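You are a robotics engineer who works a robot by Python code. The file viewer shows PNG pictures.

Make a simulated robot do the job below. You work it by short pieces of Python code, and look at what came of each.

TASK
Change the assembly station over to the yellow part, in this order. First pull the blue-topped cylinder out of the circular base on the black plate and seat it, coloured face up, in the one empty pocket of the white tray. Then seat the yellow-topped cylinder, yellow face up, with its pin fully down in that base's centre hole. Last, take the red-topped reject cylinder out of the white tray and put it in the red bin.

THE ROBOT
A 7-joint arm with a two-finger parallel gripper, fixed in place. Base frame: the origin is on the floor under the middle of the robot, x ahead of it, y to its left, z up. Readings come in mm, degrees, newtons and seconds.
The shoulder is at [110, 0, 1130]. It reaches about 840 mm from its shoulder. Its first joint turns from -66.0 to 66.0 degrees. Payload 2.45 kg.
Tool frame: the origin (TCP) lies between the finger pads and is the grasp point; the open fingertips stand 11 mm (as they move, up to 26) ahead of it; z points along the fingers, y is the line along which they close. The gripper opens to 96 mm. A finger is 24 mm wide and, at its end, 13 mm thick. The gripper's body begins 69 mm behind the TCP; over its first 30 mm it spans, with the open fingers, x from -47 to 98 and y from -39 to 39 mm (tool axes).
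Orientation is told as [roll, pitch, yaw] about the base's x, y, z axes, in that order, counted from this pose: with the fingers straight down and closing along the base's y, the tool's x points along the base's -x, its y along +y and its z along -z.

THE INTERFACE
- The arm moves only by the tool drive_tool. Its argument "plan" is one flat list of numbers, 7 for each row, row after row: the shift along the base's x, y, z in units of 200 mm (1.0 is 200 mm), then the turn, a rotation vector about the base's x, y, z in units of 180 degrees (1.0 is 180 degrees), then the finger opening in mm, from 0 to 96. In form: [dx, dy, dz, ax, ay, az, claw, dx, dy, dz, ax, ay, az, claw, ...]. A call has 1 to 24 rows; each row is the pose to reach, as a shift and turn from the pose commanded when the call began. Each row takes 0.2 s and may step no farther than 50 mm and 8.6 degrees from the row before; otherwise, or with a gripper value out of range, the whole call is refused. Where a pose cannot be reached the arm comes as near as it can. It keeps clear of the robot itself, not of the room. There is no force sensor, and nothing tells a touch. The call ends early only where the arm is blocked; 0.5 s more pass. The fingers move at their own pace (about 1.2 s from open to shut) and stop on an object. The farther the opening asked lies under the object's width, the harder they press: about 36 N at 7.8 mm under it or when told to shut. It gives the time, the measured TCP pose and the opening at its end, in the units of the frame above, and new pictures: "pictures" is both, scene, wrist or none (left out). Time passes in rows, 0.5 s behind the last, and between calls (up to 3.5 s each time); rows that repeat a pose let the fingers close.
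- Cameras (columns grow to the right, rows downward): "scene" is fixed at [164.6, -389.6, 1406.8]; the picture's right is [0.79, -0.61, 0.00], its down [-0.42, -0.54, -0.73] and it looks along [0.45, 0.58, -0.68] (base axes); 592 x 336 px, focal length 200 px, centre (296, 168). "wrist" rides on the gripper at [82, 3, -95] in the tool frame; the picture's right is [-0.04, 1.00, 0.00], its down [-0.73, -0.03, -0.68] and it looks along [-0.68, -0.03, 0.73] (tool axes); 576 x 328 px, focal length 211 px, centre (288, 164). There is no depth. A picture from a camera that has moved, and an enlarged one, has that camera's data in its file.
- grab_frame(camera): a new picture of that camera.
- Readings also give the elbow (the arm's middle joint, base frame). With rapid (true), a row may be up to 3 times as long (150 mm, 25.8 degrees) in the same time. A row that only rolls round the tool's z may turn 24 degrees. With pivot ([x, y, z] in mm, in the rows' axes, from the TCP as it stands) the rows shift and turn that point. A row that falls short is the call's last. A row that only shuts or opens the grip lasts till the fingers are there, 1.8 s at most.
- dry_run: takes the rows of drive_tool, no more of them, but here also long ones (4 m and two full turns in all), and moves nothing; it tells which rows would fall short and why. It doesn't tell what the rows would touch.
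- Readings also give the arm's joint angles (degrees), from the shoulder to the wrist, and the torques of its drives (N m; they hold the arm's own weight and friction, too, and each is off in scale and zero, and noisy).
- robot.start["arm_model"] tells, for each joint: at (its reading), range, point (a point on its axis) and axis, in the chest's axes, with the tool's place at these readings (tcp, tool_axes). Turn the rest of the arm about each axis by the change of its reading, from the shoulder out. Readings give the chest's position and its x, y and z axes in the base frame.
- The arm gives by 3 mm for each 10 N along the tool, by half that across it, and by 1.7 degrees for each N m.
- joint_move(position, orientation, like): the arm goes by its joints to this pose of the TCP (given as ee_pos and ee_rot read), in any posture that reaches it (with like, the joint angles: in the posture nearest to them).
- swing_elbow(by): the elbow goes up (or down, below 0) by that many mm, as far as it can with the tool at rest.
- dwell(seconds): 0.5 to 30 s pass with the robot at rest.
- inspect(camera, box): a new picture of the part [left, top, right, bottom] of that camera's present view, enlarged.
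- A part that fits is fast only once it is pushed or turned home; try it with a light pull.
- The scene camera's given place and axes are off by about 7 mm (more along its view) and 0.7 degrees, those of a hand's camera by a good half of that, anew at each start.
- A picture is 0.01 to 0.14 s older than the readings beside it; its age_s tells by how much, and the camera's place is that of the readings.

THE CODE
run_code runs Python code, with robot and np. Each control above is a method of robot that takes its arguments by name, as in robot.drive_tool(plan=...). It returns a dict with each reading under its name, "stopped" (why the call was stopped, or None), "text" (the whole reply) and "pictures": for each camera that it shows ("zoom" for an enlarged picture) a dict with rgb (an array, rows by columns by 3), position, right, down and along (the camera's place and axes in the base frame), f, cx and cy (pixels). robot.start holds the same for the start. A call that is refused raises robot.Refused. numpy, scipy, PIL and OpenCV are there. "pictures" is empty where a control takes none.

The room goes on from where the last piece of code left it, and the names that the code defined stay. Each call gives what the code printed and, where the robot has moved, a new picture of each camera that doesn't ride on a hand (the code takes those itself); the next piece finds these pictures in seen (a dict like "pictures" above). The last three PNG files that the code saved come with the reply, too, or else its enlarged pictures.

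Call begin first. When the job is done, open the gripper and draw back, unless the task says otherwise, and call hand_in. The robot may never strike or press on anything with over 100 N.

Request:
begin()

```text
The code runs in /workdir/runs/start0.
time: 0.0
ee_pos: [318.2, 142.0, 1231.2]
ee_rot: [0.0, 0.1, 0.0]
gripper_width: 96.2
joint angles: [-27.8, -13.4, 4.9, 109.2, 1.1, 84.1, 32.5]
joint torques: [-0.32, -3.95, 0.01, -4.72, -0.02, 0.02, -0.02]
elbow: [69.8, -20.9, 1448.8]
chest position: [109.1, -0.3, 1130.5]
chest axes: [[1.0, -0.0002, 0.0], [0.0002, 1.0, 0.0], [0.0, 0.0, 1.0]]
at 0 s; pictures: scene
```

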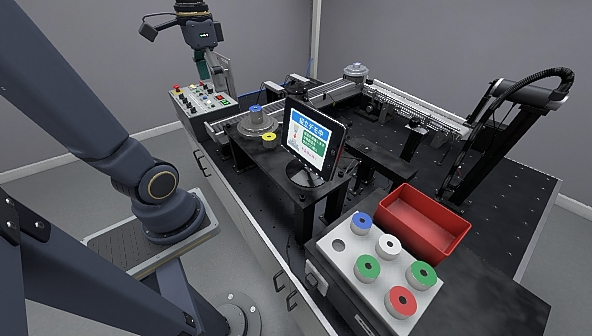

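```python
import numpy as np, json
from PIL import Image
print({k:v for k,v in robot.start.items() if k not in('pictures',)})
r=robot.grab_frame(camera='wrist')
print(r['text'])
p=r['pictures']['wrist']; print({k:v for k,v in p.items() if k!='rgb'})
Image.fromarray(p['rgb']).resize((1152,656),Image.LANCZOS).save('w0.png')
r=robot.inspect(camera='scene',box=[200,80,320,170]); Image.fromarray(r['pictures']['zoom']['rgb']).save('z0.png'); print(r['text'])
r=robot.inspect(camera='scene',box=[290,170,490,336]); Image.fromarray(r['pictures']['zoom']['rgb']).save('z1.png')
```

```text
{'stopped': None, 'text': 'time: 0.0\nee_pos: [318.2, 142.0, 1231.2]\nee_rot: [0.0, 0.1, 0.0]\ngripper_width: 96.2\njoint angles: [-27.8, -13.4, 4.9, 109.2, 1.1, 84.1, 32.5]\njoint torques: [-0.32, -3.95, 0.01, -4.72, -0.02, 0.02, -0.02]\nelbow: [69.8, -20.9, 1448.8]\nchest position: [109.1, -0.3, 1130.5]\nchest axes: [[1.0, -0.0002, 0.0], [0.0002, 1.0, 0.0], [0.0, 0.0, 1.0]]', 'time': 0.0, 'ee_pos': [318.2, 142.0, 1231.2], 'ee_rot': [0.0, 0.1, 0.0], 'gripper_width': 96.2, 'joint angles': [-27.8, -13.4, 4.9, 109.2, 1.1, 84.1, 32.5], 'joint torques': [-0.32, -3.95, 0.01, -4.72, -0.02, 0.02, -0.02], 'elbow': [69.8, -20.9, 1448.8], 'chest position': [109.1, -0.3, 1130.5], 'chest axes': [[1.0, -0.0002, 0.0], [0.0002, 1.0, 0.0], [0.0, 0.0, 1.0]], 'arm_model': {'at': [-27.84, -13.36, 4.9, 109.2, 1.14, 84.11, 32.5], 'range': [[-64.0, 64.0], [-84.0, 118.0], [-147.0, 147.0], [2.0, 147.0], [-164.0, 164.0], [-115.0, 115.0], [-172.0, 172.0]], 'point': [[0.0, 0.0, -116.0], [0.0, 0.0, 0.0], [-19.8, -10.4, 94.1], [-43.2, -20.1, 320.1], [38.9, 32.8, 337.9], [208.7, 140.9, 317.2], [208.7, 140.9, 252.2]], 'axis': [[0.0, 0.0, -1.0], [-0.467, 0.8842, 0.0], [-0.2043, -0.1079, 0.9729], [-0.5388, 0.8422, -0.0197], [0.839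, 0.5343, -0.1026], [-0.5372, 0.8435, 0.0], [0.0, 0.0001, -1.0]], 'slides': [False, False, False, False, False, False, False], 'tcp': [208.7, 140.9, 100.6], 'tool_axes': [[-1.0, 0.0002, 0.0], [0.0002, 1.0, 0.0001], [0.0, 0.0001, -1.0]]}}
taken
{'position': array([ 236.2,  144.1, 1324.8]), 'right': array([ 0.0403,  0.9992, -0.0012]), 'down': array([ 0.7343, -0.0288,  0.6783]), 'along': array([ 0.6777, -0.0282, -0.7348]), 'f': 211.2, 'cx': 288.0, 'cy': 164.0, 'age_s': 0.048}
3.73 times; it has an f, cx and cy of its own
at 0 s; pictures: w0.png, z0.png, z1.png
```

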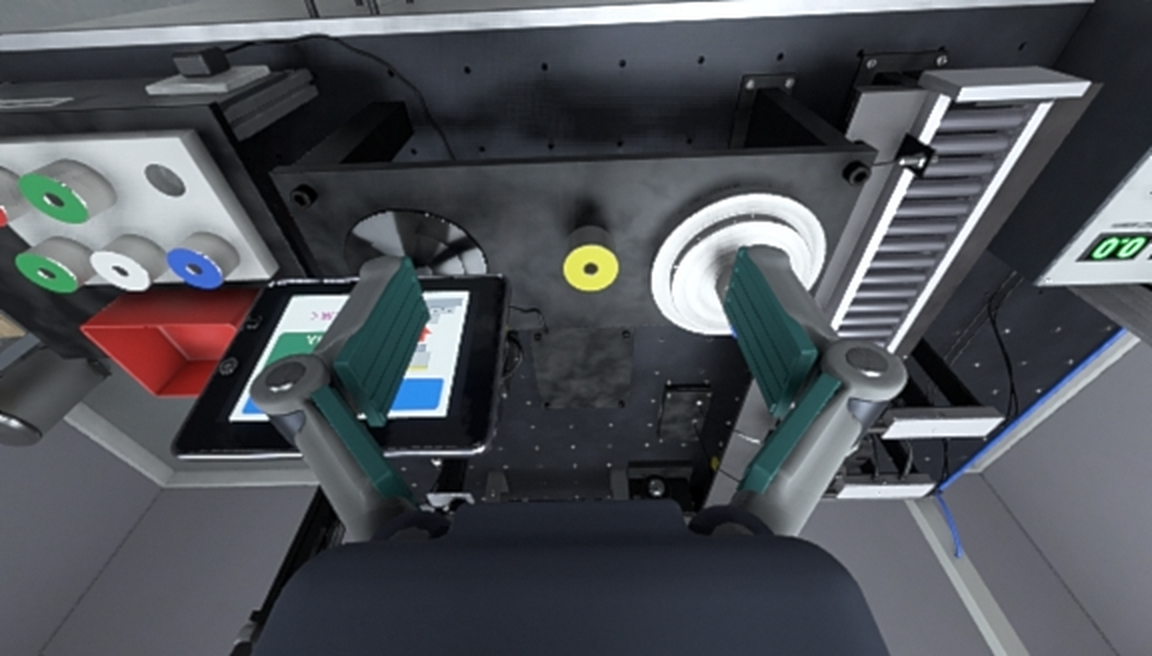

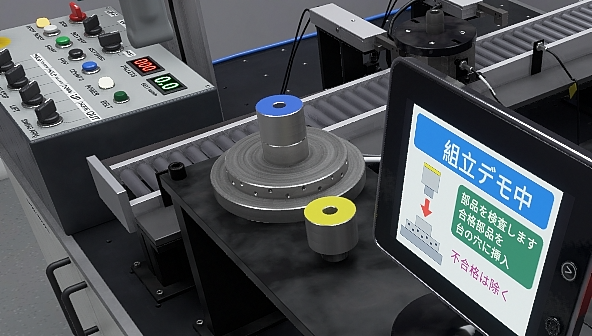

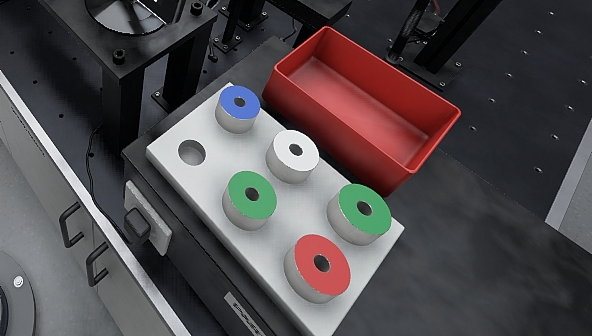

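```python
import cv2
from scipy.spatial.transform import Rotation as Rot
def ray(p,u,v):
    d=np.array(p['along'])+np.array(p['right'])*(u-p['cx'])/p['f']+np.array(p['down'])*(v-p['cy'])/p['f']
    return np.array(p['position'],float),d/np.linalg.norm(d)
def tri(rays):
    A=np.zeros((3,3));b=np.zeros(3)
    for o,d in rays:
        M=np.eye(3)-np.outer(d,d);A+=M;b+=M@o
    x=np.linalg.solve(A,b)
    return x,[round(float(np.linalg.norm(np.cross(x-o,d))),2) for o,d in rays]
def onz(p,u,v,z):
    o,d=ray(p,u,v);return o+d*(z-o[2])/d[2]
def proj(p,X):
    d=np.array(X,float)-p['position'];z=d@p['along']
    return np.array([p['cx']+p['f']*(d@p['right'])/z,p['cy']+p['f']*(d@p['down'])/z]).T
def save(p,n,s=1):
    im=Image.fromarray(p['rgb'])
    if s!=1: im=im.resize((int(im.width*s),int(im.height*s)),Image.LANCZOS)
    im.save(n)
def zoom(cam,box):
    return robot.inspect(camera=cam,box=[int(b) for b in box])['pictures']['zoom']
def grab(cam='wrist'):
    return robot.grab_frame(camera=cam)['pictures'][cam]
S0=grab('scene');W0=grab('wrist')
print({k:v for k,v in S0.items() if k!='rgb'})
zs=zoom('scene',[200,80,320,170]); zt=zoom('scene',[290,170,490,336])
print({k:v for k,v in zs.items() if k!='rgb'},zs['rgb'].shape)
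print('yellow',tri([ray(zs,330,210),ray(W0,591/2,268/2)]))
print('blue tray',tri([ray(zt,239,102),ray(W0,196/2,268/2)]))
print('white tray',tri([ray(zt,295,149),ray(W0,121/2,270/2)]))
print('green near',tri([ray(zt,252,194),ray(W0,53/2,198/2)]))
print('green far',tri([ray(zt,364,208),ray(W0,46/2,272/2)]))
print('pocket',tri([ray(zt,191,152),ray(W0,165/2,179/2)]))
a=zoom('scene',[235,95,295,155]);save(a,'z0.png',2)
a=zoom('wrist',[260,85,420,175]);save(a,'z1.png',2)
```

```text
{'position': array([ 164.6, -389.6, 1406.8]), 'right': array([ 0.7898, -0.6133,  0.    ]), 'down': array([-0.4161, -0.5358, -0.7347]), 'along': array([ 0.4506,  0.5803, -0.6784]), 'f': 199.8, 'cx': 296.0, 'cy': 168.0, 'age_s': 0.041}
{'position': array([ 164.6, -389.6, 1406.8]), 'right': array([ 0.7898, -0.6133,  0.    ]), 'down': array([-0.4161, -0.5358, -0.7347]), 'along': array([ 0.4506,  0.5803, -0.6784]), 'f': 746.1, 'cx': 430.4, 'cy': 328.5, 'age_s': 0.041} (336, 592, 3)
yellow (array([ 459.56295674,  148.50458992, 1002.46874864]), [0.37, 0.37])
blue tray (array([ 475.5970987 , -266.53909942,  955.81920934]), [0.53, 0.53])
white tray (array([ 475.18357515, -346.9726043 ,  956.64121908]), [1.18, 1.18])
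green near (array([ 394.44670343, -347.84922254,  956.48378723]), [1.06, 1.06])
green far (array([ 474.6724872 , -428.48106942,  956.83175326]), [1.4, 1.4])
pocket (array([ 394.12385617, -266.42028438,  921.81254124]), [0.7, 0.7])
at 0 s; pictures: z0.png, z1.png
```

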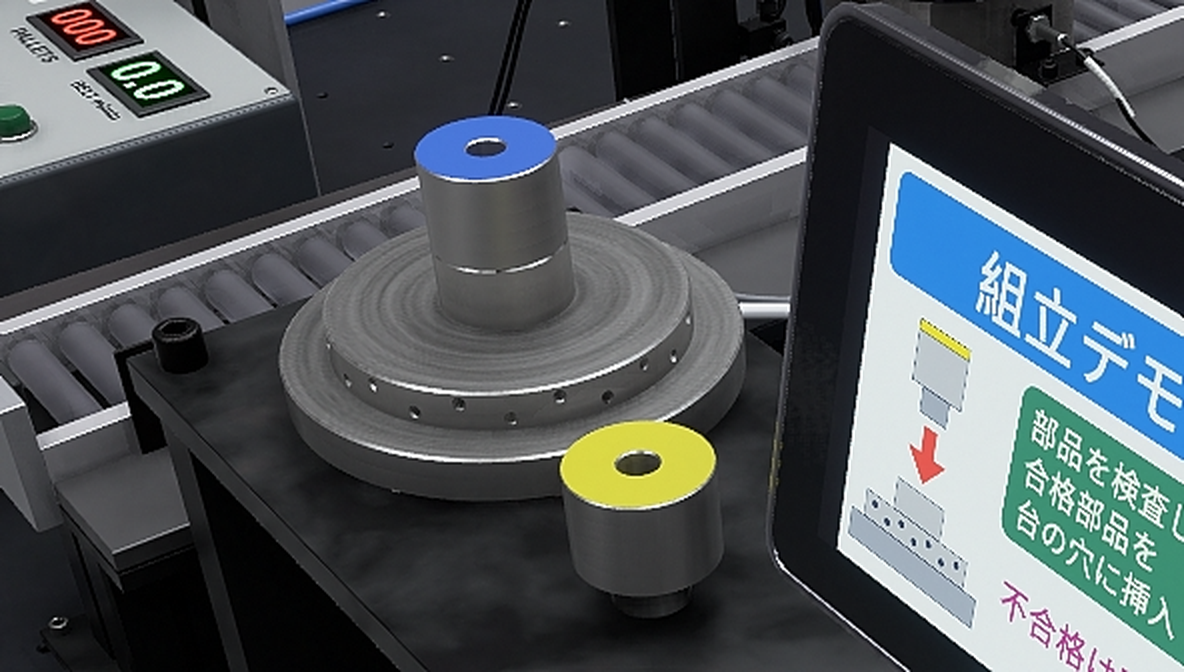

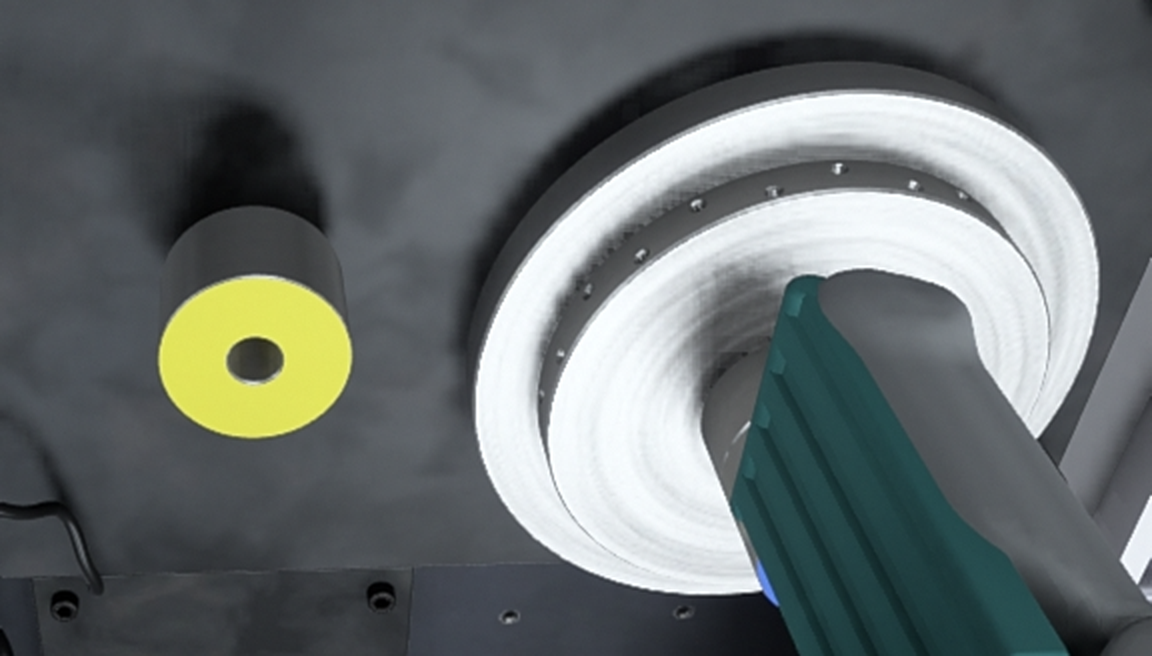

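```python
print('tablet TL',tri([ray(S0,287,96),ray(W0,495/2,452/2)]))
print('tablet TR',tri([ray(S0,347,127),ray(W0,175/2,450/2)]))
print('tablet BL',tri([ray(S0,281,145),ray(W0,508/2,278/2)]))
R0=np.array([[-1,0,0],[0,1,0],[0,0,-1.]])
cmd={'p':np.array([318.2,142.0,1231.2]),'R':Rot.identity(),'g':96.}
last={}
def show(r):
    print('t',r['time'],'pos',r['ee_pos'],'rot',r['ee_rot'],'w',r['gripper_width'],'stop',r['stopped'],'\n  q',r['joint angles'],'tau',r['joint torques'],'elbow',r['elbow'])
def rows_to(p=None,rpy=None,g=None,step=30.,astep=6.,hold=0,ease=True):
    p=cmd['p'] if p is None else np.array(p,float)
    R=cmd['R'] if rpy is None else (rpy if isinstance(rpy,Rot) else Rot.from_euler('xyz',rpy,degrees=True))
    g=cmd['g'] if g is None else g
    d=p-cmd['p'];rv=(R*cmd['R'].inv()).as_rotvec(degrees=True)
    n=max(1,int(np.ceil(np.linalg.norm(d)/step)),int(np.ceil(np.linalg.norm(rv)/astep)))
    return p,R,g,d,rv,n
def go(p=None,rpy=None,g=None,step=30.,astep=6.,hold=0,quiet=False):
    p,R,g,d,rv,n=rows_to(p,rpy,g,step,astep)
    fr=[(i+1)/n for i in range(n)]+[1.]*hold
    done=0.
    p0=cmd['p'].copy();Rs=cmd['R']
    for k in range(0,len(fr),24):
        ch=fr[k:k+24];plan=[]
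        for f in ch: plan+=list(d*(f-done)/200)+list(rv*(f-done)/180)+[g]
        r=robot.drive_tool(plan=[float(x) for x in plan])
        done=ch[-1]
        cmd['p']=p0+d*done;cmd['R']=Rot.from_rotvec(rv*done,degrees=True)*Rs;cmd['g']=g
        last.clear();last.update(r)
        if r['stopped']:
            print('STOPPED',r['text']);break
    if not quiet: show(r)
    return r
def dry(p,rpy=None):
    p,R,g,d,rv,n=rows_to(p,rpy)
    print(robot.dry_run(plan=[float(x) for x in list(d/200)+list(rv/180)+[g]])['text'])
views=[]
def snap(name,boxes=()):
    w=grab('wrist');w['ee']=np.array(last['ee_pos']);w['rot']=np.array(last['ee_rot']);w['name']=name
    views.append(w);return w
r=go([340,290,1231.2],[0,0,0]);print(r['text'])
W1=snap('w1');save(W1,'w1.png',2)
```

```text
tablet TL (array([ 494.54032341,   77.22727435, 1166.95979536]), [1.4, 1.4])
tablet TR (array([ 493.11416331, -150.47152224, 1167.08500035]), [3.84, 3.84])
tablet BL (array([ 460.76640602,   72.37198413, 1008.95966394]), [1.54, 1.54])
t 1.5 pos [340.4, 290.0, 1230.0] rot [-0.2, 0.2, 0.0] w 96.2 stop None 
  q [-36.4, 8.0, 17.4, 87.5, -2.5, 85.1, 53.9] tau [-0.47, -8.55, 0.56, -4.44, 0.09, -0.03, 0.01] elbow [162.4, 47.8, 1448.2]
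time: 1.5
ee_pos: [340.4, 290.0, 1230.0]
ee_rot: [-0.2, 0.2, 0.0]
gripper_width: 96.2
joint angles: [-36.4, 8.0, 17.4, 87.5, -2.5, 85.1, 53.9]
joint torques: [-0.47, -8.55, 0.56, -4.44, 0.09, -0.03, 0.01]
elbow: [162.4, 47.8, 1448.2]
joints allow a turn about the tool's z of: [120.0, -230.0]
chest position: [109.1, -0.3, 1130.5]
chest axes: [[1.0, 0.0, 0.0], [0.0, 1.0, 0.0], [0.0, 0.0, 1.0]]
at 2 s; pictures: scene, w1.png
```

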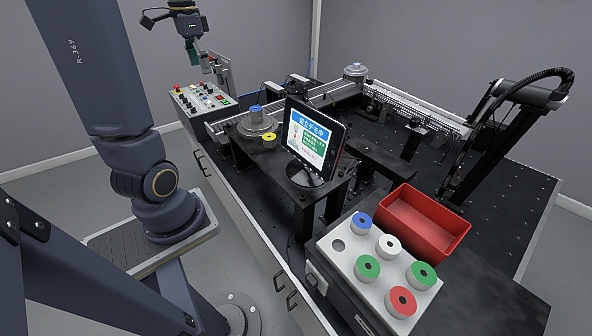

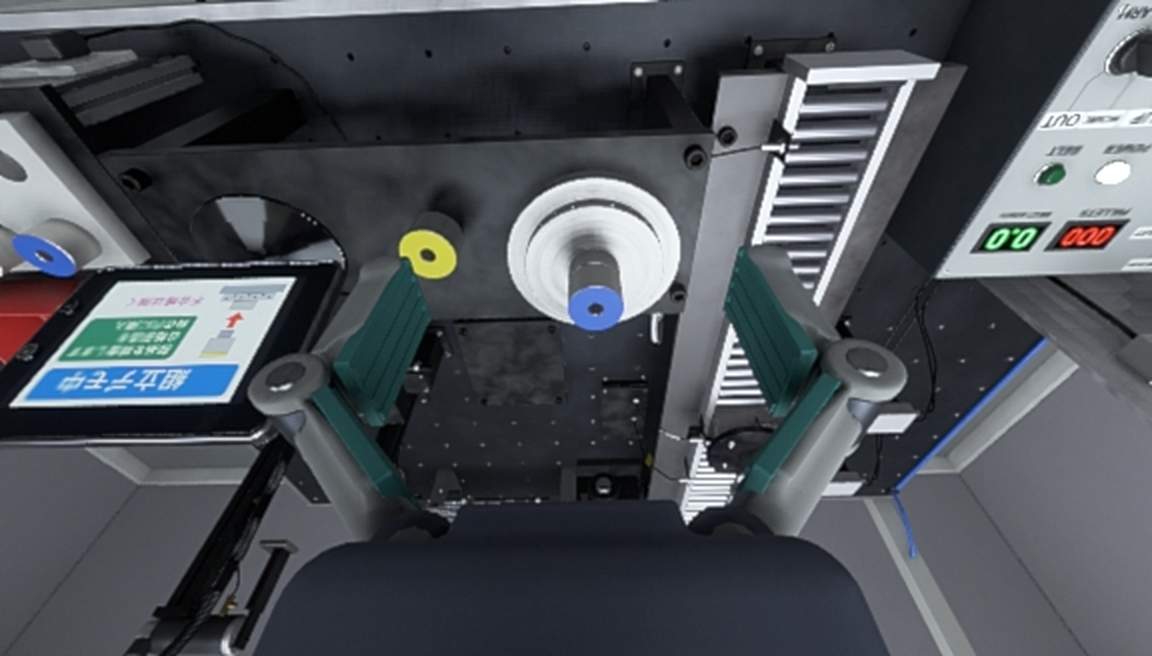

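```python
def cmask(rgb,col):
    h=cv2.cvtColor(rgb,cv2.COLOR_RGB2HSV).astype(int);H,S,V=h[...,0],h[...,1],h[...,2]
    if col=='yellow': m=(H>20)&(H<42)&(S>70)&(V>100)
    if col=='blue': m=(H>100)&(H<125)&(S>80)&(V>100)
    if col=='red': m=((H<8)|(H>170))&(S>90)&(V>100)
    if col=='green': m=(H>55)&(H<85)&(S>80)&(V>80)
    return m.astype(np.uint8)
def zoom_at(cam,p,X,rad):
    c=proj(p,X);dist=(np.array(X)-p['position'])@p['along'];h=max(rad*p['f']/dist,14)
    Hh,Ww=p['rgb'].shape[:2]
    w=h*Ww/Hh
    b=[max(0,c[0]-w),max(0,c[1]-h),min(Ww,c[0]+w),min(Hh,c[1]+h)]
    return zoom(cam,b)
def face(z,col,X):
    m=cmask(z['rgb'],col)
    cs,_=cv2.findContours(m,cv2.RETR_EXTERNAL,cv2.CHAIN_APPROX_NONE)
    c0=proj(z,X)
    cs=[c for c in cs if cv2.contourArea(c)>300]
    c=min(cs,key=lambda c:np.linalg.norm(c[:,0].mean(0)-c0))
    return c[:,0].astype(float)+0.5
def circ(P):
    A=np.c_[2*P[:,0],2*P[:,1],np.ones(len(P))];b=(P[:,:2]**2).sum(1)
    s=np.linalg.lstsq(A,b,rcond=None)[0];r=np.sqrt(s[2]+s[0]**2+s[1]**2)
    return s[:2],r,np.std(np.linalg.norm(P[:,:2]-s[:2],axis=1))
def back(p,uv,z):
    d=np.array(p['along'])+np.outer((uv[:,0]-p['cx'])/p['f'],p['right'])+np.outer((uv[:,1]-p['cy'])/p['f'],p['down'])
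    return p['position']+d*((z-p['position'][2])/d[:,2])[:,None]
obs=[]
def observe(name,col,X,cam='wrist',rad=45):
    p=grab(cam);z=zoom_at(cam,p,X,rad);uv=face(z,col,X)
    c,r,s=circ(back(z,uv,X[2]))
    print(name,cam,'c',c.round(2),'r',round(r,2),'sd',round(s,2))
    o=dict(name=name,cam=cam,z=z,uv=uv,ee=np.array(last['ee_pos']),rot=np.array(last['ee_rot']),c=np.r_[c,X[2]],sd=s)
    obs.append(o);return o
zb=zoom('scene',[235,95,295,155])
B,e=tri([ray(zb,485/2,148/2),ray(W1,595/2,308/2)]);print(B,e, zb['rgb'].shape)
Y=np.array([459.6,148.5,1002.5])
o=observe('B','blue',B);save(o['z'],'z0.png',2)
o=observe('B','blue',B,'scene');o=observe('Y','yellow',Y,'scene')
```

```text
[ 494.40418879  299.34077207 1041.1896519 ] [0.61, 0.61] (336, 592, 3)
B wrist c [495.45 300.06] r 24.59 sd 0.13
B scene c [495.73 300.23] r 24.64 sd 0.24
Y scene c [459.73 148.32] r 24.63 sd 0.18
at 2 s; pictures: z0.png
```

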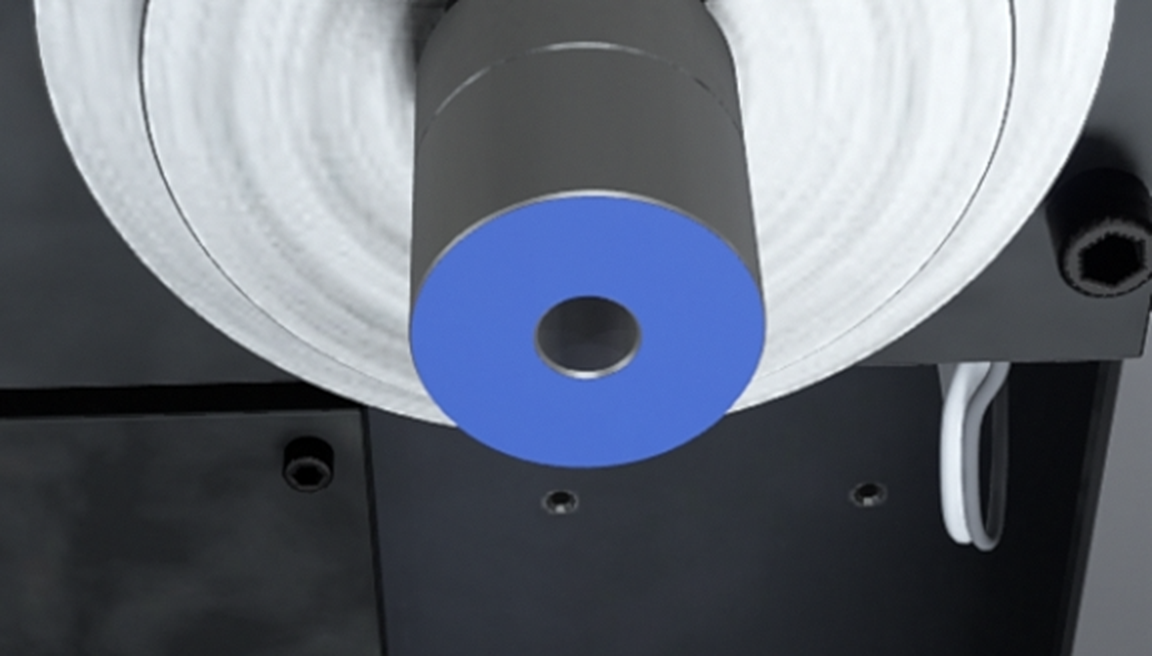

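```python
B=np.array([495.5,300.1,1041.2])
ims=[]
for P,yaw in [([420,300,1180],0),([495,300,1180],0),([495,300,1180],45),([495,300,1180],-45),([495,300,1120],-45),([495,300,1120],0),([495,300,1120],45)]:
    r=go(P,[0,0,yaw],hold=2)
    if r['stopped']:break
    w=snap('v');ims.append(w['rgb'])
    o=observe('B','blue',B)
    try:
        o=observe('Y','yellow',Y)
    except Exception as e: print('noY',e)
ims.append(np.zeros_like(ims[0]))
Image.fromarray(np.vstack([np.hstack(ims[i:i+2]) for i in range(0,len(ims)-1,2)])).save('m.png')
```

```text
t 3.0 pos [418.2, 299.2, 1181.1] rot [0.0, 0.0, 0.0] w 96.2 stop None 
  q [-33.1, 19.7, 14.7, 81.5, -5.0, 79.4, 47.9] tau [-0.26, -10.17, 0.57, -4.51, -0.06, -0.05, -0.03] elbow [218.0, 76.6, 1426.0]
B wrist c [494.6  300.56] r 24.42 sd 0.11
Y wrist c [458.74 151.68] r 24.51 sd 0.09
t 4.1 pos [495.1, 299.9, 1177.4] rot [0.0, 0.1, 0.0] w 96.2 stop None 
  q [-30.4, 31.3, 12.9, 64.2, -6.6, 85.3, 42.1] tau [0.14, -12.64, 0.62, -4.68, -0.07, -0.05, -0.06] elbow [270.5, 99.3, 1392.2]
B wrist c [496.74 299.6 ] r 24.58 sd 0.09
Y wrist c [461.34 150.18] r 24.6 sd 0.08
t 6.3 pos [494.2, 299.1, 1179.1] rot [-0.1, -0.1, 44.9] w 96.2 stop None 
  q [-25.7, 31.9, 21.2, 64.1, -11.0, 85.8, -0.2] tau [-0.38, -12.27, 1.46, -4.61, -0.06, 0.04, -0.05] elbow [277.7, 94.8, 1389.8]
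B wrist c [497.93 298.88] r 24.56 sd 0.08
noY -55 is not a number from 0 to 328
t 10.0 pos [495.9, 299.5, 1179.7] rot [0.0, 0.0, -45.1] w 96.2 stop None 
  q [-35.8, 31.0, 3.4, 63.5, -1.8, 85.5, 83.9] tau [-0.26, -12.53, 0.44, -4.61, 0.0, 0.01, -0.06] elbow [263.0, 112.1, 1391.7]
B wrist c [497.78 302.77] r 24.56 sd 0.09
Y wrist c [461.84 155.62] r 23.13 sd 3.17
t 11.0 pos [496.0, 299.4, 1118.8] rot [-0.1, 0.0, -45.0] w 96.2 stop None 
  q [-35.8, 32.1, 3.3, 73.6, -1.8, 74.5, 84.0] tau [-0.36, -13.33, 0.46, -4.54, 0.04, 0.0, -0.01] elbow [267.7, 117.6, 1388.8]
B wrist c [497.35 301.53] r 24.66 sd 0.09
Y wrist c [445.68 150.86] r 12.03 sd 4.39
t 13.0 pos [495.3, 299.7, 1120.2] rot [-0.1, 0.0, 0.2] w 96.2 stop None 
  q [-30.2, 32.2, 12.2, 73.8, -6.7, 74.6, 42.2] tau [-0.5, -12.68, 0.61, -4.6, 0.03, 0.04, 0.03] elbow [273.7, 102.8, 1387.7]
B wrist c [495.51 300.38] r 24.4 sd 0.09
Y wrist c [459.78 151.73] r 24.48 sd 0.08
t 15.1 pos [495.1, 300.1, 1119.8] rot [0.0, -0.2, 44.9] w 96.2 stop None 
  q [-24.8, 33.0, 21.1, 74.0, -11.7, 74.9, 0.8] tau [-0.29, -12.44, 1.06, -4.83, -0.01, 0.09, 0.01] elbow [284.6, 91.4, 1387.5]
B wrist c [496.85 297.07] r 24.35 sd 0.1
noY -59 is not a number from 0 to 328
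at 15 s; pictures: scene, m.png
```

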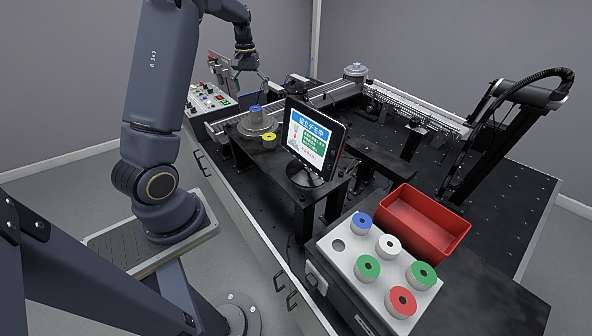

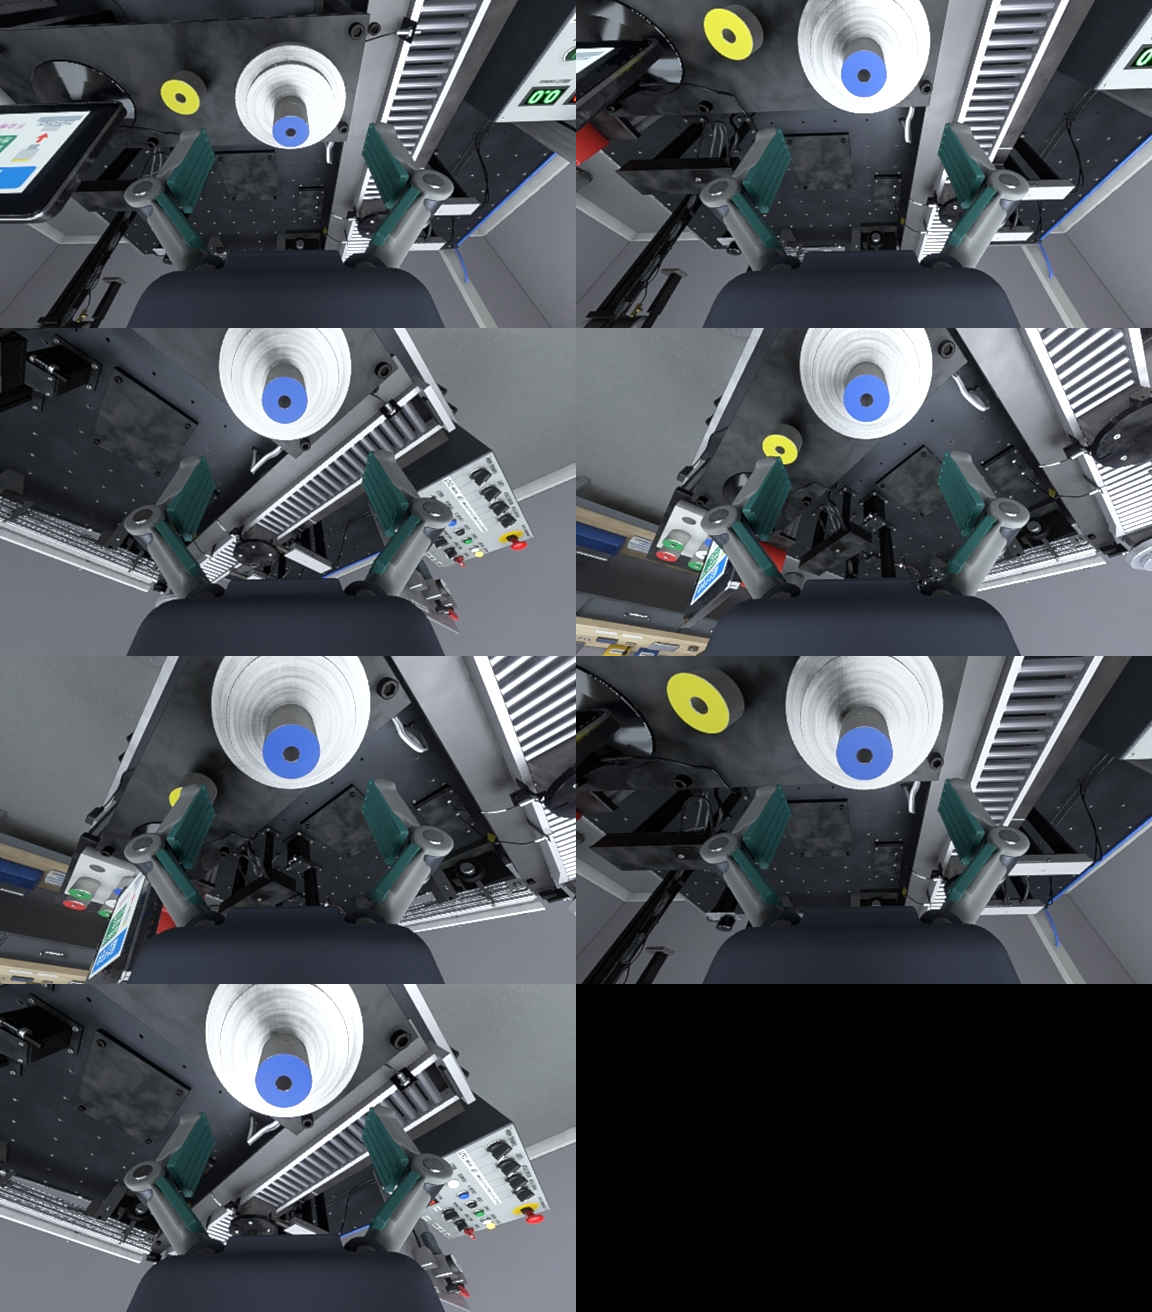

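```python
from scipy.optimize import least_squares
def corr(p,x):
    # x: 3 shift (cam axes right,down,along), 3 rotvec deg (cam axes)
    M=np.array([p['right'],p['down'],p['along']]).T
    U,_,Vt=np.linalg.svd(M);M=U@Vt
    M2=M@Rot.from_rotvec(x[3:6],degrees=True).as_matrix()
    q=dict(p);q['position']=p['position']+M@x[:3];q['right'],q['down'],q['along']=M2.T
    return q
def bundle(init,verbose=True):
    names=list(init)
    good=[o for o in obs if o['sd']<0.5 and o['name'] in names]
    def res(x,det=False):
        out=[];info=[]
        for o in good:
            q=corr(o['z'],x[:6] if o['cam']=='wrist' else x[6:12])
            i=names.index(o['name']);X=x[13+3*i:16+3*i]
            c,r,s=circ(back(q,o['uv'][::6],X[2]))
            dist=np.linalg.norm(X-q['position'])
            sg=np.hypot(0.5,dist*0.0015)
            out+=list((c-X[:2])/sg)+[(r-x[12])/0.1]
            info.append((o['name'],o['cam'],(c-X[:2]).round(2),round(r,2)))
        out+=list(x[:3]/2.5)+list(x[3:6]/0.35)+list(x[6:9]/5)+list(x[9:12]/0.6)
        return info if det else np.array(out)
    x0=np.r_[np.zeros(12),24.6,np.concatenate([init[n] for n in names])]
    s=least_squares(res,x0)
    cov=np.linalg.inv(s.jac.T@s.jac);sd=np.sqrt(np.diag(cov))
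    print('wrist',s.x[:6].round(2),sd[:6].round(2));print('scene',s.x[6:12].round(2),sd[6:12].round(2),'r',s.x[12].round(2))
    out={}
    for i,n in enumerate(names):
        out[n]=s.x[13+3*i:16+3*i];print(n,out[n].round(2),sd[13+3*i:16+3*i].round(2))
    if verbose:
        for i in res(s.x,True):print(i)
    return s.x[:6],s.x[6:12],out
cw,cs,PT=bundle({'B':B,'Y':Y})
```

```text
wrist [ 0.08  1.54  0.64 -0.07 -0.06  0.11] [0.78 1.71 1.82 0.13 0.16 0.23]
scene [ 0.89  3.74 -1.63  0.13  0.16  0.13] [4.13 3.26 4.16 0.25 0.33 0.48] r 24.89
B [ 499.47  299.95 1038.85] [0.41 0.41 2.55]
Y [462.63 148.77 999.25] [0.8  0.85 2.64]
('B', 'wrist', array([ 0.67, -0.2 ]), np.float64(24.89))
('B', 'scene', array([-0.15,  0.69]), np.float64(24.85))
('Y', 'scene', array([ 0.21, -0.34]), np.float64(24.88))
('B', 'wrist', array([-0.88,  0.37]), np.float64(24.76))
('Y', 'wrist', array([-0.56,  0.62]), np.float64(24.87))
('B', 'wrist', array([ 0.25, -0.47]), np.float64(24.92))
('Y', 'wrist', array([ 1.01, -0.74]), np.float64(24.95))
('B', 'wrist', array([0.66, 0.9 ]), np.float64(24.89))
('B', 'wrist', array([0.33, 0.69]), np.float64(24.88))
('B', 'wrist', array([ 0.11, -0.8 ]), np.float64(25.1))
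('B', 'wrist', array([-0.7,  0.3]), np.float64(24.84))
('Y', 'wrist', array([-0.48,  0.24]), np.float64(24.93))
('B', 'wrist', array([-0.17, -0.74]), np.float64(24.8))
at 15 s; pictures: none, as the robot has not moved
```

```python
go([470,300,1200],[0,0,0],quiet=True)
go([370,250,1240],quiet=True)
dry([360,-290,1240]);
r=go([360,-290,1240],step=40)
r=go([340,-300,1130],hold=2)
w=snap('t1');save(w,'w1.png',2)
```

```text
every row is in reach
t 22.5 pos [361.1, -289.0, 1238.1] rot [-0.1, -0.1, 0.1] w 96.2 stop None 
  q [14.6, 12.7, -42.6, 83.1, 8.6, 87.3, -57.0] tau [-0.46, -8.02, -0.72, -4.54, -0.07, 0.01, 0.01] elbow [194.7, -40.1, 1439.6]
t 24.0 pos [341.3, -300.4, 1127.4] rot [-0.1, -0.1, 0.1] w 96.2 stop None 
  q [17.7, 15.2, -41.6, 101.9, 11.0, 66.8, -62.7] tau [-0.61, -8.32, -1.06, -4.68, -0.09, 0.08, 0.02] elbow [207.9, -47.6, 1433.2]
at 24 s; pictures: scene, w1.png
```

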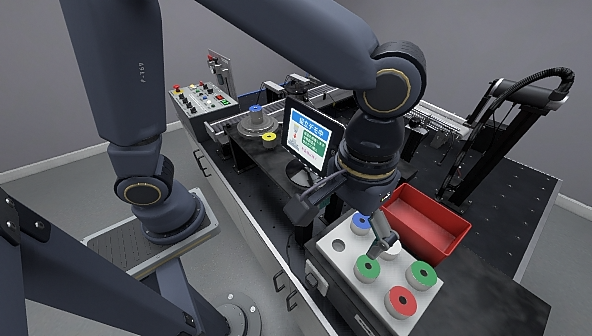

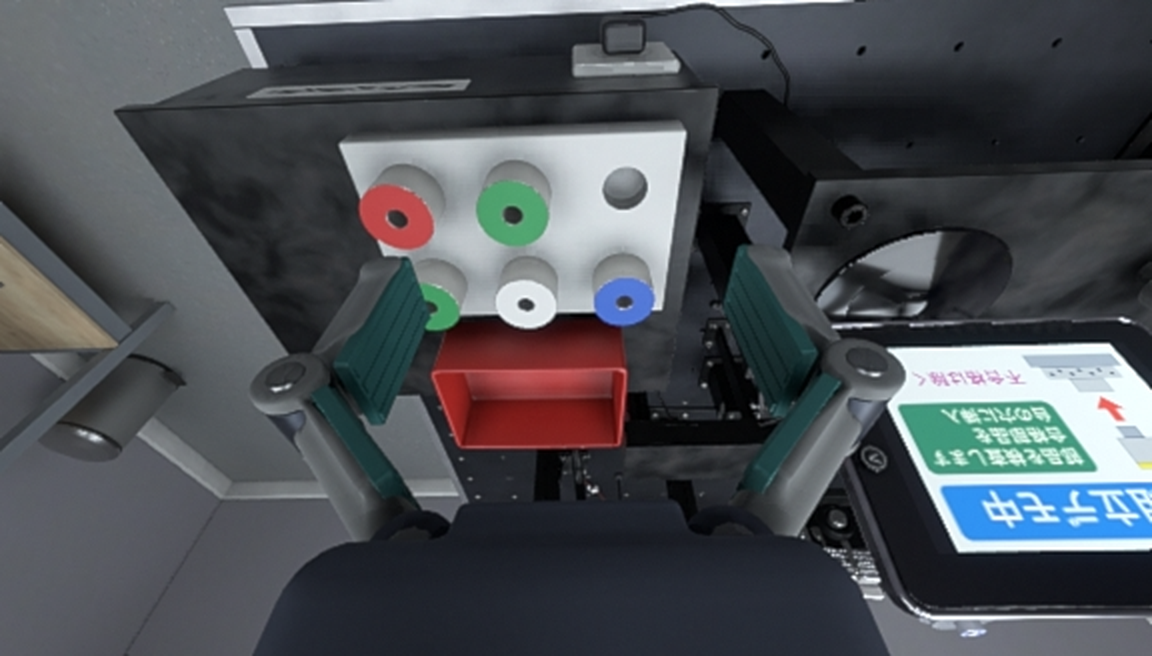

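```python
T={'TB':('blue',np.array([476,-267,955.])),'TG':('green',np.array([395,-348,955.])),'TR':('red',np.array([395,-429,955.]))}
PK=np.array([395,-267,920.])
pz=[]
def survey():
    for n,(col,X) in T.items():
        try: observe(n,col,X)
        except Exception as e: print('no',n)
    p=grab();z=zoom_at('wrist',p,PK,35);pz.append(z)
survey()
for P,rpy in [([395,-267,1080],[0,0,0]),([395,-300,1060],[0,0,-35]),([380,-330,1060],[0,0,25]),([330,-300,1060],[0,-20,0]),([420,-310,1060],[0,15,0]),([395,-267,1030],[0,0,0])]:
    r=go(P,rpy,hold=2)
    if r['stopped']:break
    survey()
Image.fromarray(np.vstack([np.hstack([cv2.resize(z['rgb'],(576,328)) for z in (pz+pz)[i:i+2]]) for i in range(0,8,2)])).save('m.png')
```

```text
TB wrist c [ 479.1  -265.43] r 24.88 sd 0.11
TG wrist c [ 397.94 -346.04] r 24.65 sd 0.08
TR wrist c [ 397.81 -426.95] r 24.75 sd 0.13
t 25.8 pos [396.3, -268.4, 1079.5] rot [-0.1, -0.2, 0.1] w 96.2 stop None 
  q [13.2, 20.9, -37.4, 104.2, 14.6, 59.6, -56.3] tau [-0.11, -8.5, -1.38, -4.29, 0.04, 0.06, -0.04] elbow [237.3, -45.9, 1424.0]
TB wrist c [ 478.33 -266.12] r 24.81 sd 0.11
TG wrist c [ 397.41 -346.54] r 24.63 sd 0.09
TR wrist c [ 397.28 -427.56] r 24.81 sd 0.14
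t 27.6 pos [396.0, -300.2, 1058.1] rot [0.2, 0.0, -35.2] w 96.2 stop None 
  q [13.0, 29.2, -44.8, 100.3, 23.4, 60.4, -30.8] tau [-0.59, -10.16, -2.28, -3.66, -0.1, -0.04, -0.08] elbow [274.9, -57.9, 1400.5]
TB wrist c [ 475.89 -265.16] r 23.05 sd 3.66
TG wrist c [ 397.06 -344.24] r 24.55 sd 0.09
TR wrist c [ 402.33 -418.7 ] r 17.84 sd 6.21
t 30.2 pos [380.0, -331.5, 1059.8] rot [-0.1, -0.1, 24.9] w 96.2 stop None 
  q [28.6, 27.6, -29.7, 97.1, 15.6, 59.4, -88.4] tau [-0.47, -11.24, -1.8, -3.91, -0.08, -0.07, 0.03] elbow [253.5, -93.3, 1403.5]
TB wrist c [ 478.81 -264.67] r 24.96 sd 0.12
TG wrist c [ 397.54 -345.37] r 24.6 sd 0.08
TR wrist c [ 397.29 -426.16] r 24.7 sd 0.11
t 31.9 pos [329.8, -301.4, 1060.0] rot [-0.1, -20.1, 0.0] w 96.2 stop None 
  q [37.6, 13.2, -30.0, 119.8, 35.8, 46.1, -91.0] tau [-0.67, -7.54, -0.4, -4.16, 0.25, 0.04, 0.01] elbow [179.5, -69.6, 1437.2]
TB wrist c [ 478.74 -264.18] r 24.75 sd 0.15
TG wrist c [ 397.87 -344.48] r 24.53 sd 0.12
TR wrist c [ 397.69 -425.24] r 24.67 sd 0.19
t 33.6 pos [420.7, -311.9, 1061.2] rot [-0.1, 15.3, -0.3] w 96.2 stop None 
  q [17.3, 38.7, -35.9, 83.1, 10.4, 74.5, -52.3] tau [-0.09, -12.44, -2.19, -3.64, -0.23, 0.15, -0.06] elbow [316.3, -83.0, 1367.6]
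TB wrist c [ 477.34 -266.17] r 24.84 sd 0.14
TG wrist c [ 396.3  -346.78] r 24.68 sd 0.08
TR wrist c [ 396.21 -427.88] r 24.82 sd 0.13
t 34.7 pos [395.7, -268.1, 1029.2] rot [-0.2, 0.1, -0.2] w 96.2 stop None 
  q [16.4, 25.3, -33.3, 108.6, 17.2, 51.0, -57.9] tau [-0.11, -9.09, -1.27, -4.03, -0.06, 0.08, 0.01] elbow [256.7, -60.2, 1413.6]
TB wrist c [ 479.36 -265.5 ] r 24.97 sd 0.1
TG wrist c [ 397.62 -346.2 ] r 24.62 sd 0.41
TR wrist c [ 397.61 -427.63] r 24.93 sd 0.14
at 35 s; pictures: scene, m.png
```

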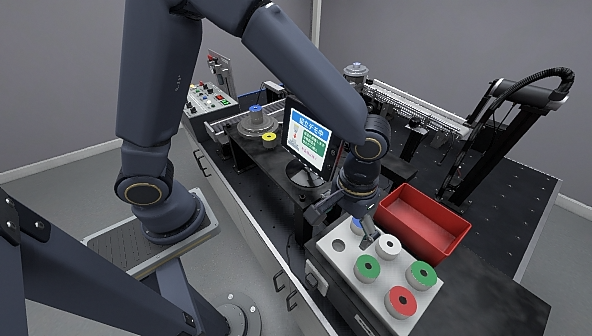

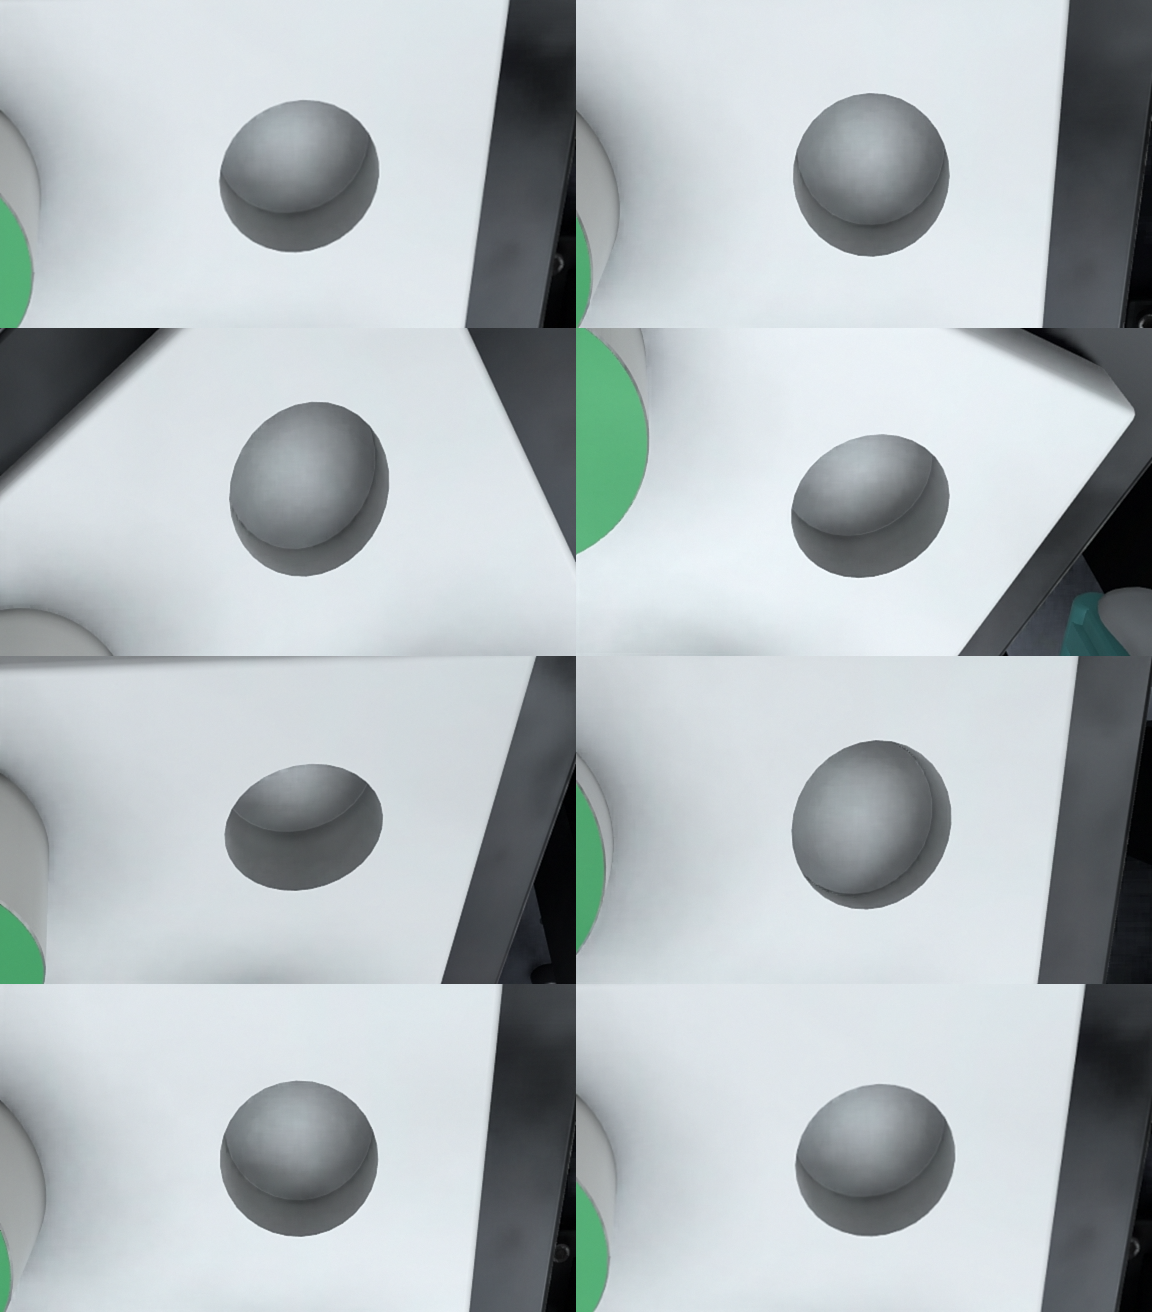

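```python
def pocket_uv(z,X):
    g=cv2.GaussianBlur(cv2.cvtColor(z['rgb'],cv2.COLOR_RGB2GRAY),(0,0),1.0).astype(np.float32)
    return edge_circle(z,g,X,16.5,4,+1)
from scipy.ndimage import map_coordinates
def edge_circle(z,g,X,r0,dr,sign,angs=None):
    angs=np.linspace(0,2*np.pi,180,endpoint=False) if angs is None else np.radians(angs)
    rr=np.linspace(r0-dr,r0+dr,161);uv=[]
    for a in angs:
        P=np.array(X)+np.outer(rr,[np.cos(a),np.sin(a),0]);q=proj(z,P)
        v=map_coordinates(g,[q[:,1]-0.5,q[:,0]-0.5],order=1,mode='nearest')
        d=np.convolve(np.gradient(v),np.ones(7)/7,'same');d=d*sign if sign else abs(d)
        uv.append(q[np.argmax(d)])
    return np.array(uv)
def rcirc(P):
    keep=np.ones(len(P),bool)
    for i in range(6):
        c,r,s=circ(P[keep]);e=abs(np.linalg.norm(P[:,:2]-c,axis=1)-r);keep=e<max(2*s,0.15)
    return c,r,s,keep
for z in pz:
    uv=pocket_uv(z,[397,-265.5,920]);c,r,s,k=rcirc(back(z,uv,920));print(c.round(2),round(r,2),round(s,2),k.sum())
    obs.append(dict(name='PK',cam='wrist',z=z,uv=uv[k],sd=s))
def bundle(init,verbose=False):
    names=list(init)
    good=[o for o in obs if o['sd']<0.3 and o['name'] in names]
    keys=sorted({tuple(o['z']['position'].round(1)) for o in good if o['cam']=='wrist'})
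    nv=len(keys);n0=12+4*len(names)
    def res(x,det=False):
        out=[];info=[]
        for o in good:
            if o['cam']=='wrist':
                k=keys.index(tuple(o['z']['position'].round(1)));e=x[:6]+x[n0+6*k:n0+6*k+6]
            else: e=x[6:12]
            q=corr(o['z'],e)
            i=names.index(o['name']);X=x[12+4*i:16+4*i]
            uv=o['uv'][::max(1,len(o['uv'])//40)]
            c,r,s=circ(back(q,uv,X[2]))
            dist=np.linalg.norm(X[:3]-q['position'])
            sg=np.hypot(0.1,dist*0.0005)
            out+=list((c-X[:2])/sg)+[(r-X[3])/0.1]
            info.append((o['name'],o['cam'],(c-X[:2]).round(2),round(r,2)))
        out+=list(x[:3]/2.5)+list(x[3:6]/0.35)+list(x[6:9]/5)+list(x[9:12]/0.6)
        out+=list((x[n0:].reshape(-1,6)/[.5,.5,.5,.1,.1,.1]).ravel())
        return info if det else np.array(out)
    x0=np.r_[np.zeros(12),np.concatenate([np.r_[init[n][:3],24.8] for n in names]),np.zeros(6*nv)]
    s=least_squares(res,x0,max_nfev=12)
    cov=np.linalg.inv(s.jac.T@s.jac);sd=np.sqrt(np.diag(cov))
    print('wrist',s.x[:6].round(2),sd[:6].round(2));print('scene',s.x[6:12].round(2),sd[6:12].round(2),'cost',s.cost,len(s.fun)-len(x0))
    print('view noise',s.x[n0:].reshape(-1,6).std(0).round(2))
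    out={}
    for i,n in enumerate(names):
        out[n]=s.x[12+4*i:16+4*i];print(n,out[n].round(2),sd[12+4*i:16+4*i].round(2))
    if verbose:
        for i in res(s.x,True):print(i)
    return s.x[:6],s.x[6:12],out
for n,(col,X) in T.items():
    if n!='TB':observe(n,col,X,'scene')
z=zoom_at('scene',S0,PK,35);uv=pocket_uv(z,[394.5,-266.5,921.8]);c,r,s,k=rcirc(back(z,uv,921.8));print(c,r,s);obs.append(dict(name='PK',cam='scene',z=z,uv=uv[k],sd=s))
cw,cs,PT=bundle({'B':B,'Y':Y,'TB':T['TB'][1],'TG':T['TG'][1],'TR':T['TR'][1],'PK':PK})
```

```text
[ 397.97 -265.34] 17.04 0.03 180
[ 397.51 -265.98] 16.99 0.03 180
[ 397.17 -263.76] 16.97 0.03 180
[ 397.67 -264.75] 17.01 0.04 180
[ 397.82 -264.04] 16.95 0.04 180
[ 396.43 -266.15] 17.01 0.03 180
[ 397.92 -265.22] 17.06 0.03 180
TG scene c [ 396.49 -347.87] r 24.78 sd 0.08
TR scene c [ 396.5  -429.18] r 24.9 sd 0.08
[ 395.32613701 -267.48230321] 17.074478693199737 0.03878829937321463
wrist [-0.05  2.58  0.76  0.01  0.07 -0.01] [0.64 1.06 1.09 0.14 0.13 0.1 ]
scene [ 1.69  1.25  6.21  0.29  0.05 -0.13] [2.41 2.16 1.6  0.15 0.22 0.17] cost 18.795444186468067 99
view noise [0.34 0.33 0.15 0.06 0.05 0.04]
B [ 499.2   300.24 1041.15   24.67] [0.42 0.42 1.48 0.07]
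Y [ 463.65  149.88 1001.53   24.73] [0.52 0.53 1.46 0.07]
TB [ 479.07 -265.33  957.99   24.62] [0.84 0.5  1.29 0.12]
TG [ 398.84 -345.18  957.86   24.42] [0.56 0.49 1.2  0.11]
TR [ 398.65 -425.33  958.02   24.53] [0.62 0.71 1.24 0.11]
PK [ 398.99 -265.19  922.82   16.89] [0.58 0.48 1.26 0.08]
at 35 s; pictures: 133_zoom.png, 135_zoom.png, 136_zoom.png
```

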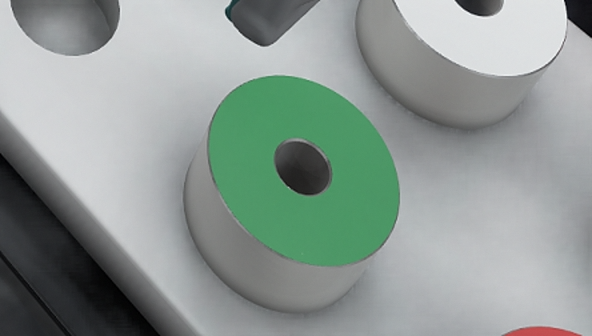

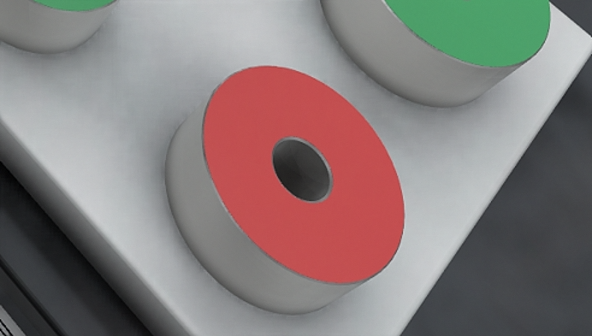

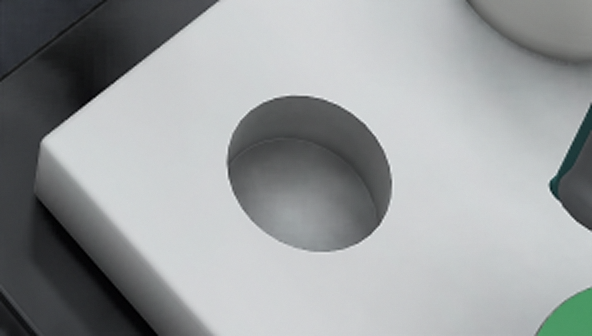

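```python
r=go(g=50,hold=3)
w=grab();save(w,'w1.png',2)
zw=zoom('wrist',[200,90,380,200]);save(zw,'z0.png',2)
sc=grab('scene');zs=zoom_at('scene',sc,np.array(last['ee_pos']),55);save(zs,'z1.png',2)
print({k:v for k,v in zw.items() if k!='rgb'},zw['rgb'].shape)
print({k:v for k,v in zs.items() if k!='rgb'})
```

```text
t 36.5 pos [395.8, -268.2, 1029.2] rot [-0.2, 0.1, -0.2] w 50.4 stop None 
  q [16.4, 25.3, -33.3, 108.5, 17.2, 51.1, -57.9] tau [-0.3, -9.48, -1.39, -3.77, -0.02, 0.02, -0.02] elbow [257.9, -57.9, 1411.0]
{'position': array([ 313.4, -263.2, 1124.1]), 'right': array([ 0.0447,  0.999 , -0.006 ]), 'down': array([ 0.7344, -0.0287,  0.6782]), 'along': array([ 0.6772, -0.0347, -0.735 ]), 'f': 629.7, 'cx': 282.0, 'cy': 220.7, 'age_s': 0.045} (328, 576, 3)
{'position': array([ 164.6, -389.6, 1406.8]), 'right': array([ 0.79  , -0.6132,  0.    ]), 'down': array([-0.416 , -0.5359, -0.7347]), 'along': array([ 0.4505,  0.5804, -0.6784]), 'f': 1314.6, 'cx': -32.9, 'cy': -183.9, 'age_s': 0.038}
at 37 s; pictures: scene, w1.png, z0.png, z1.png
```

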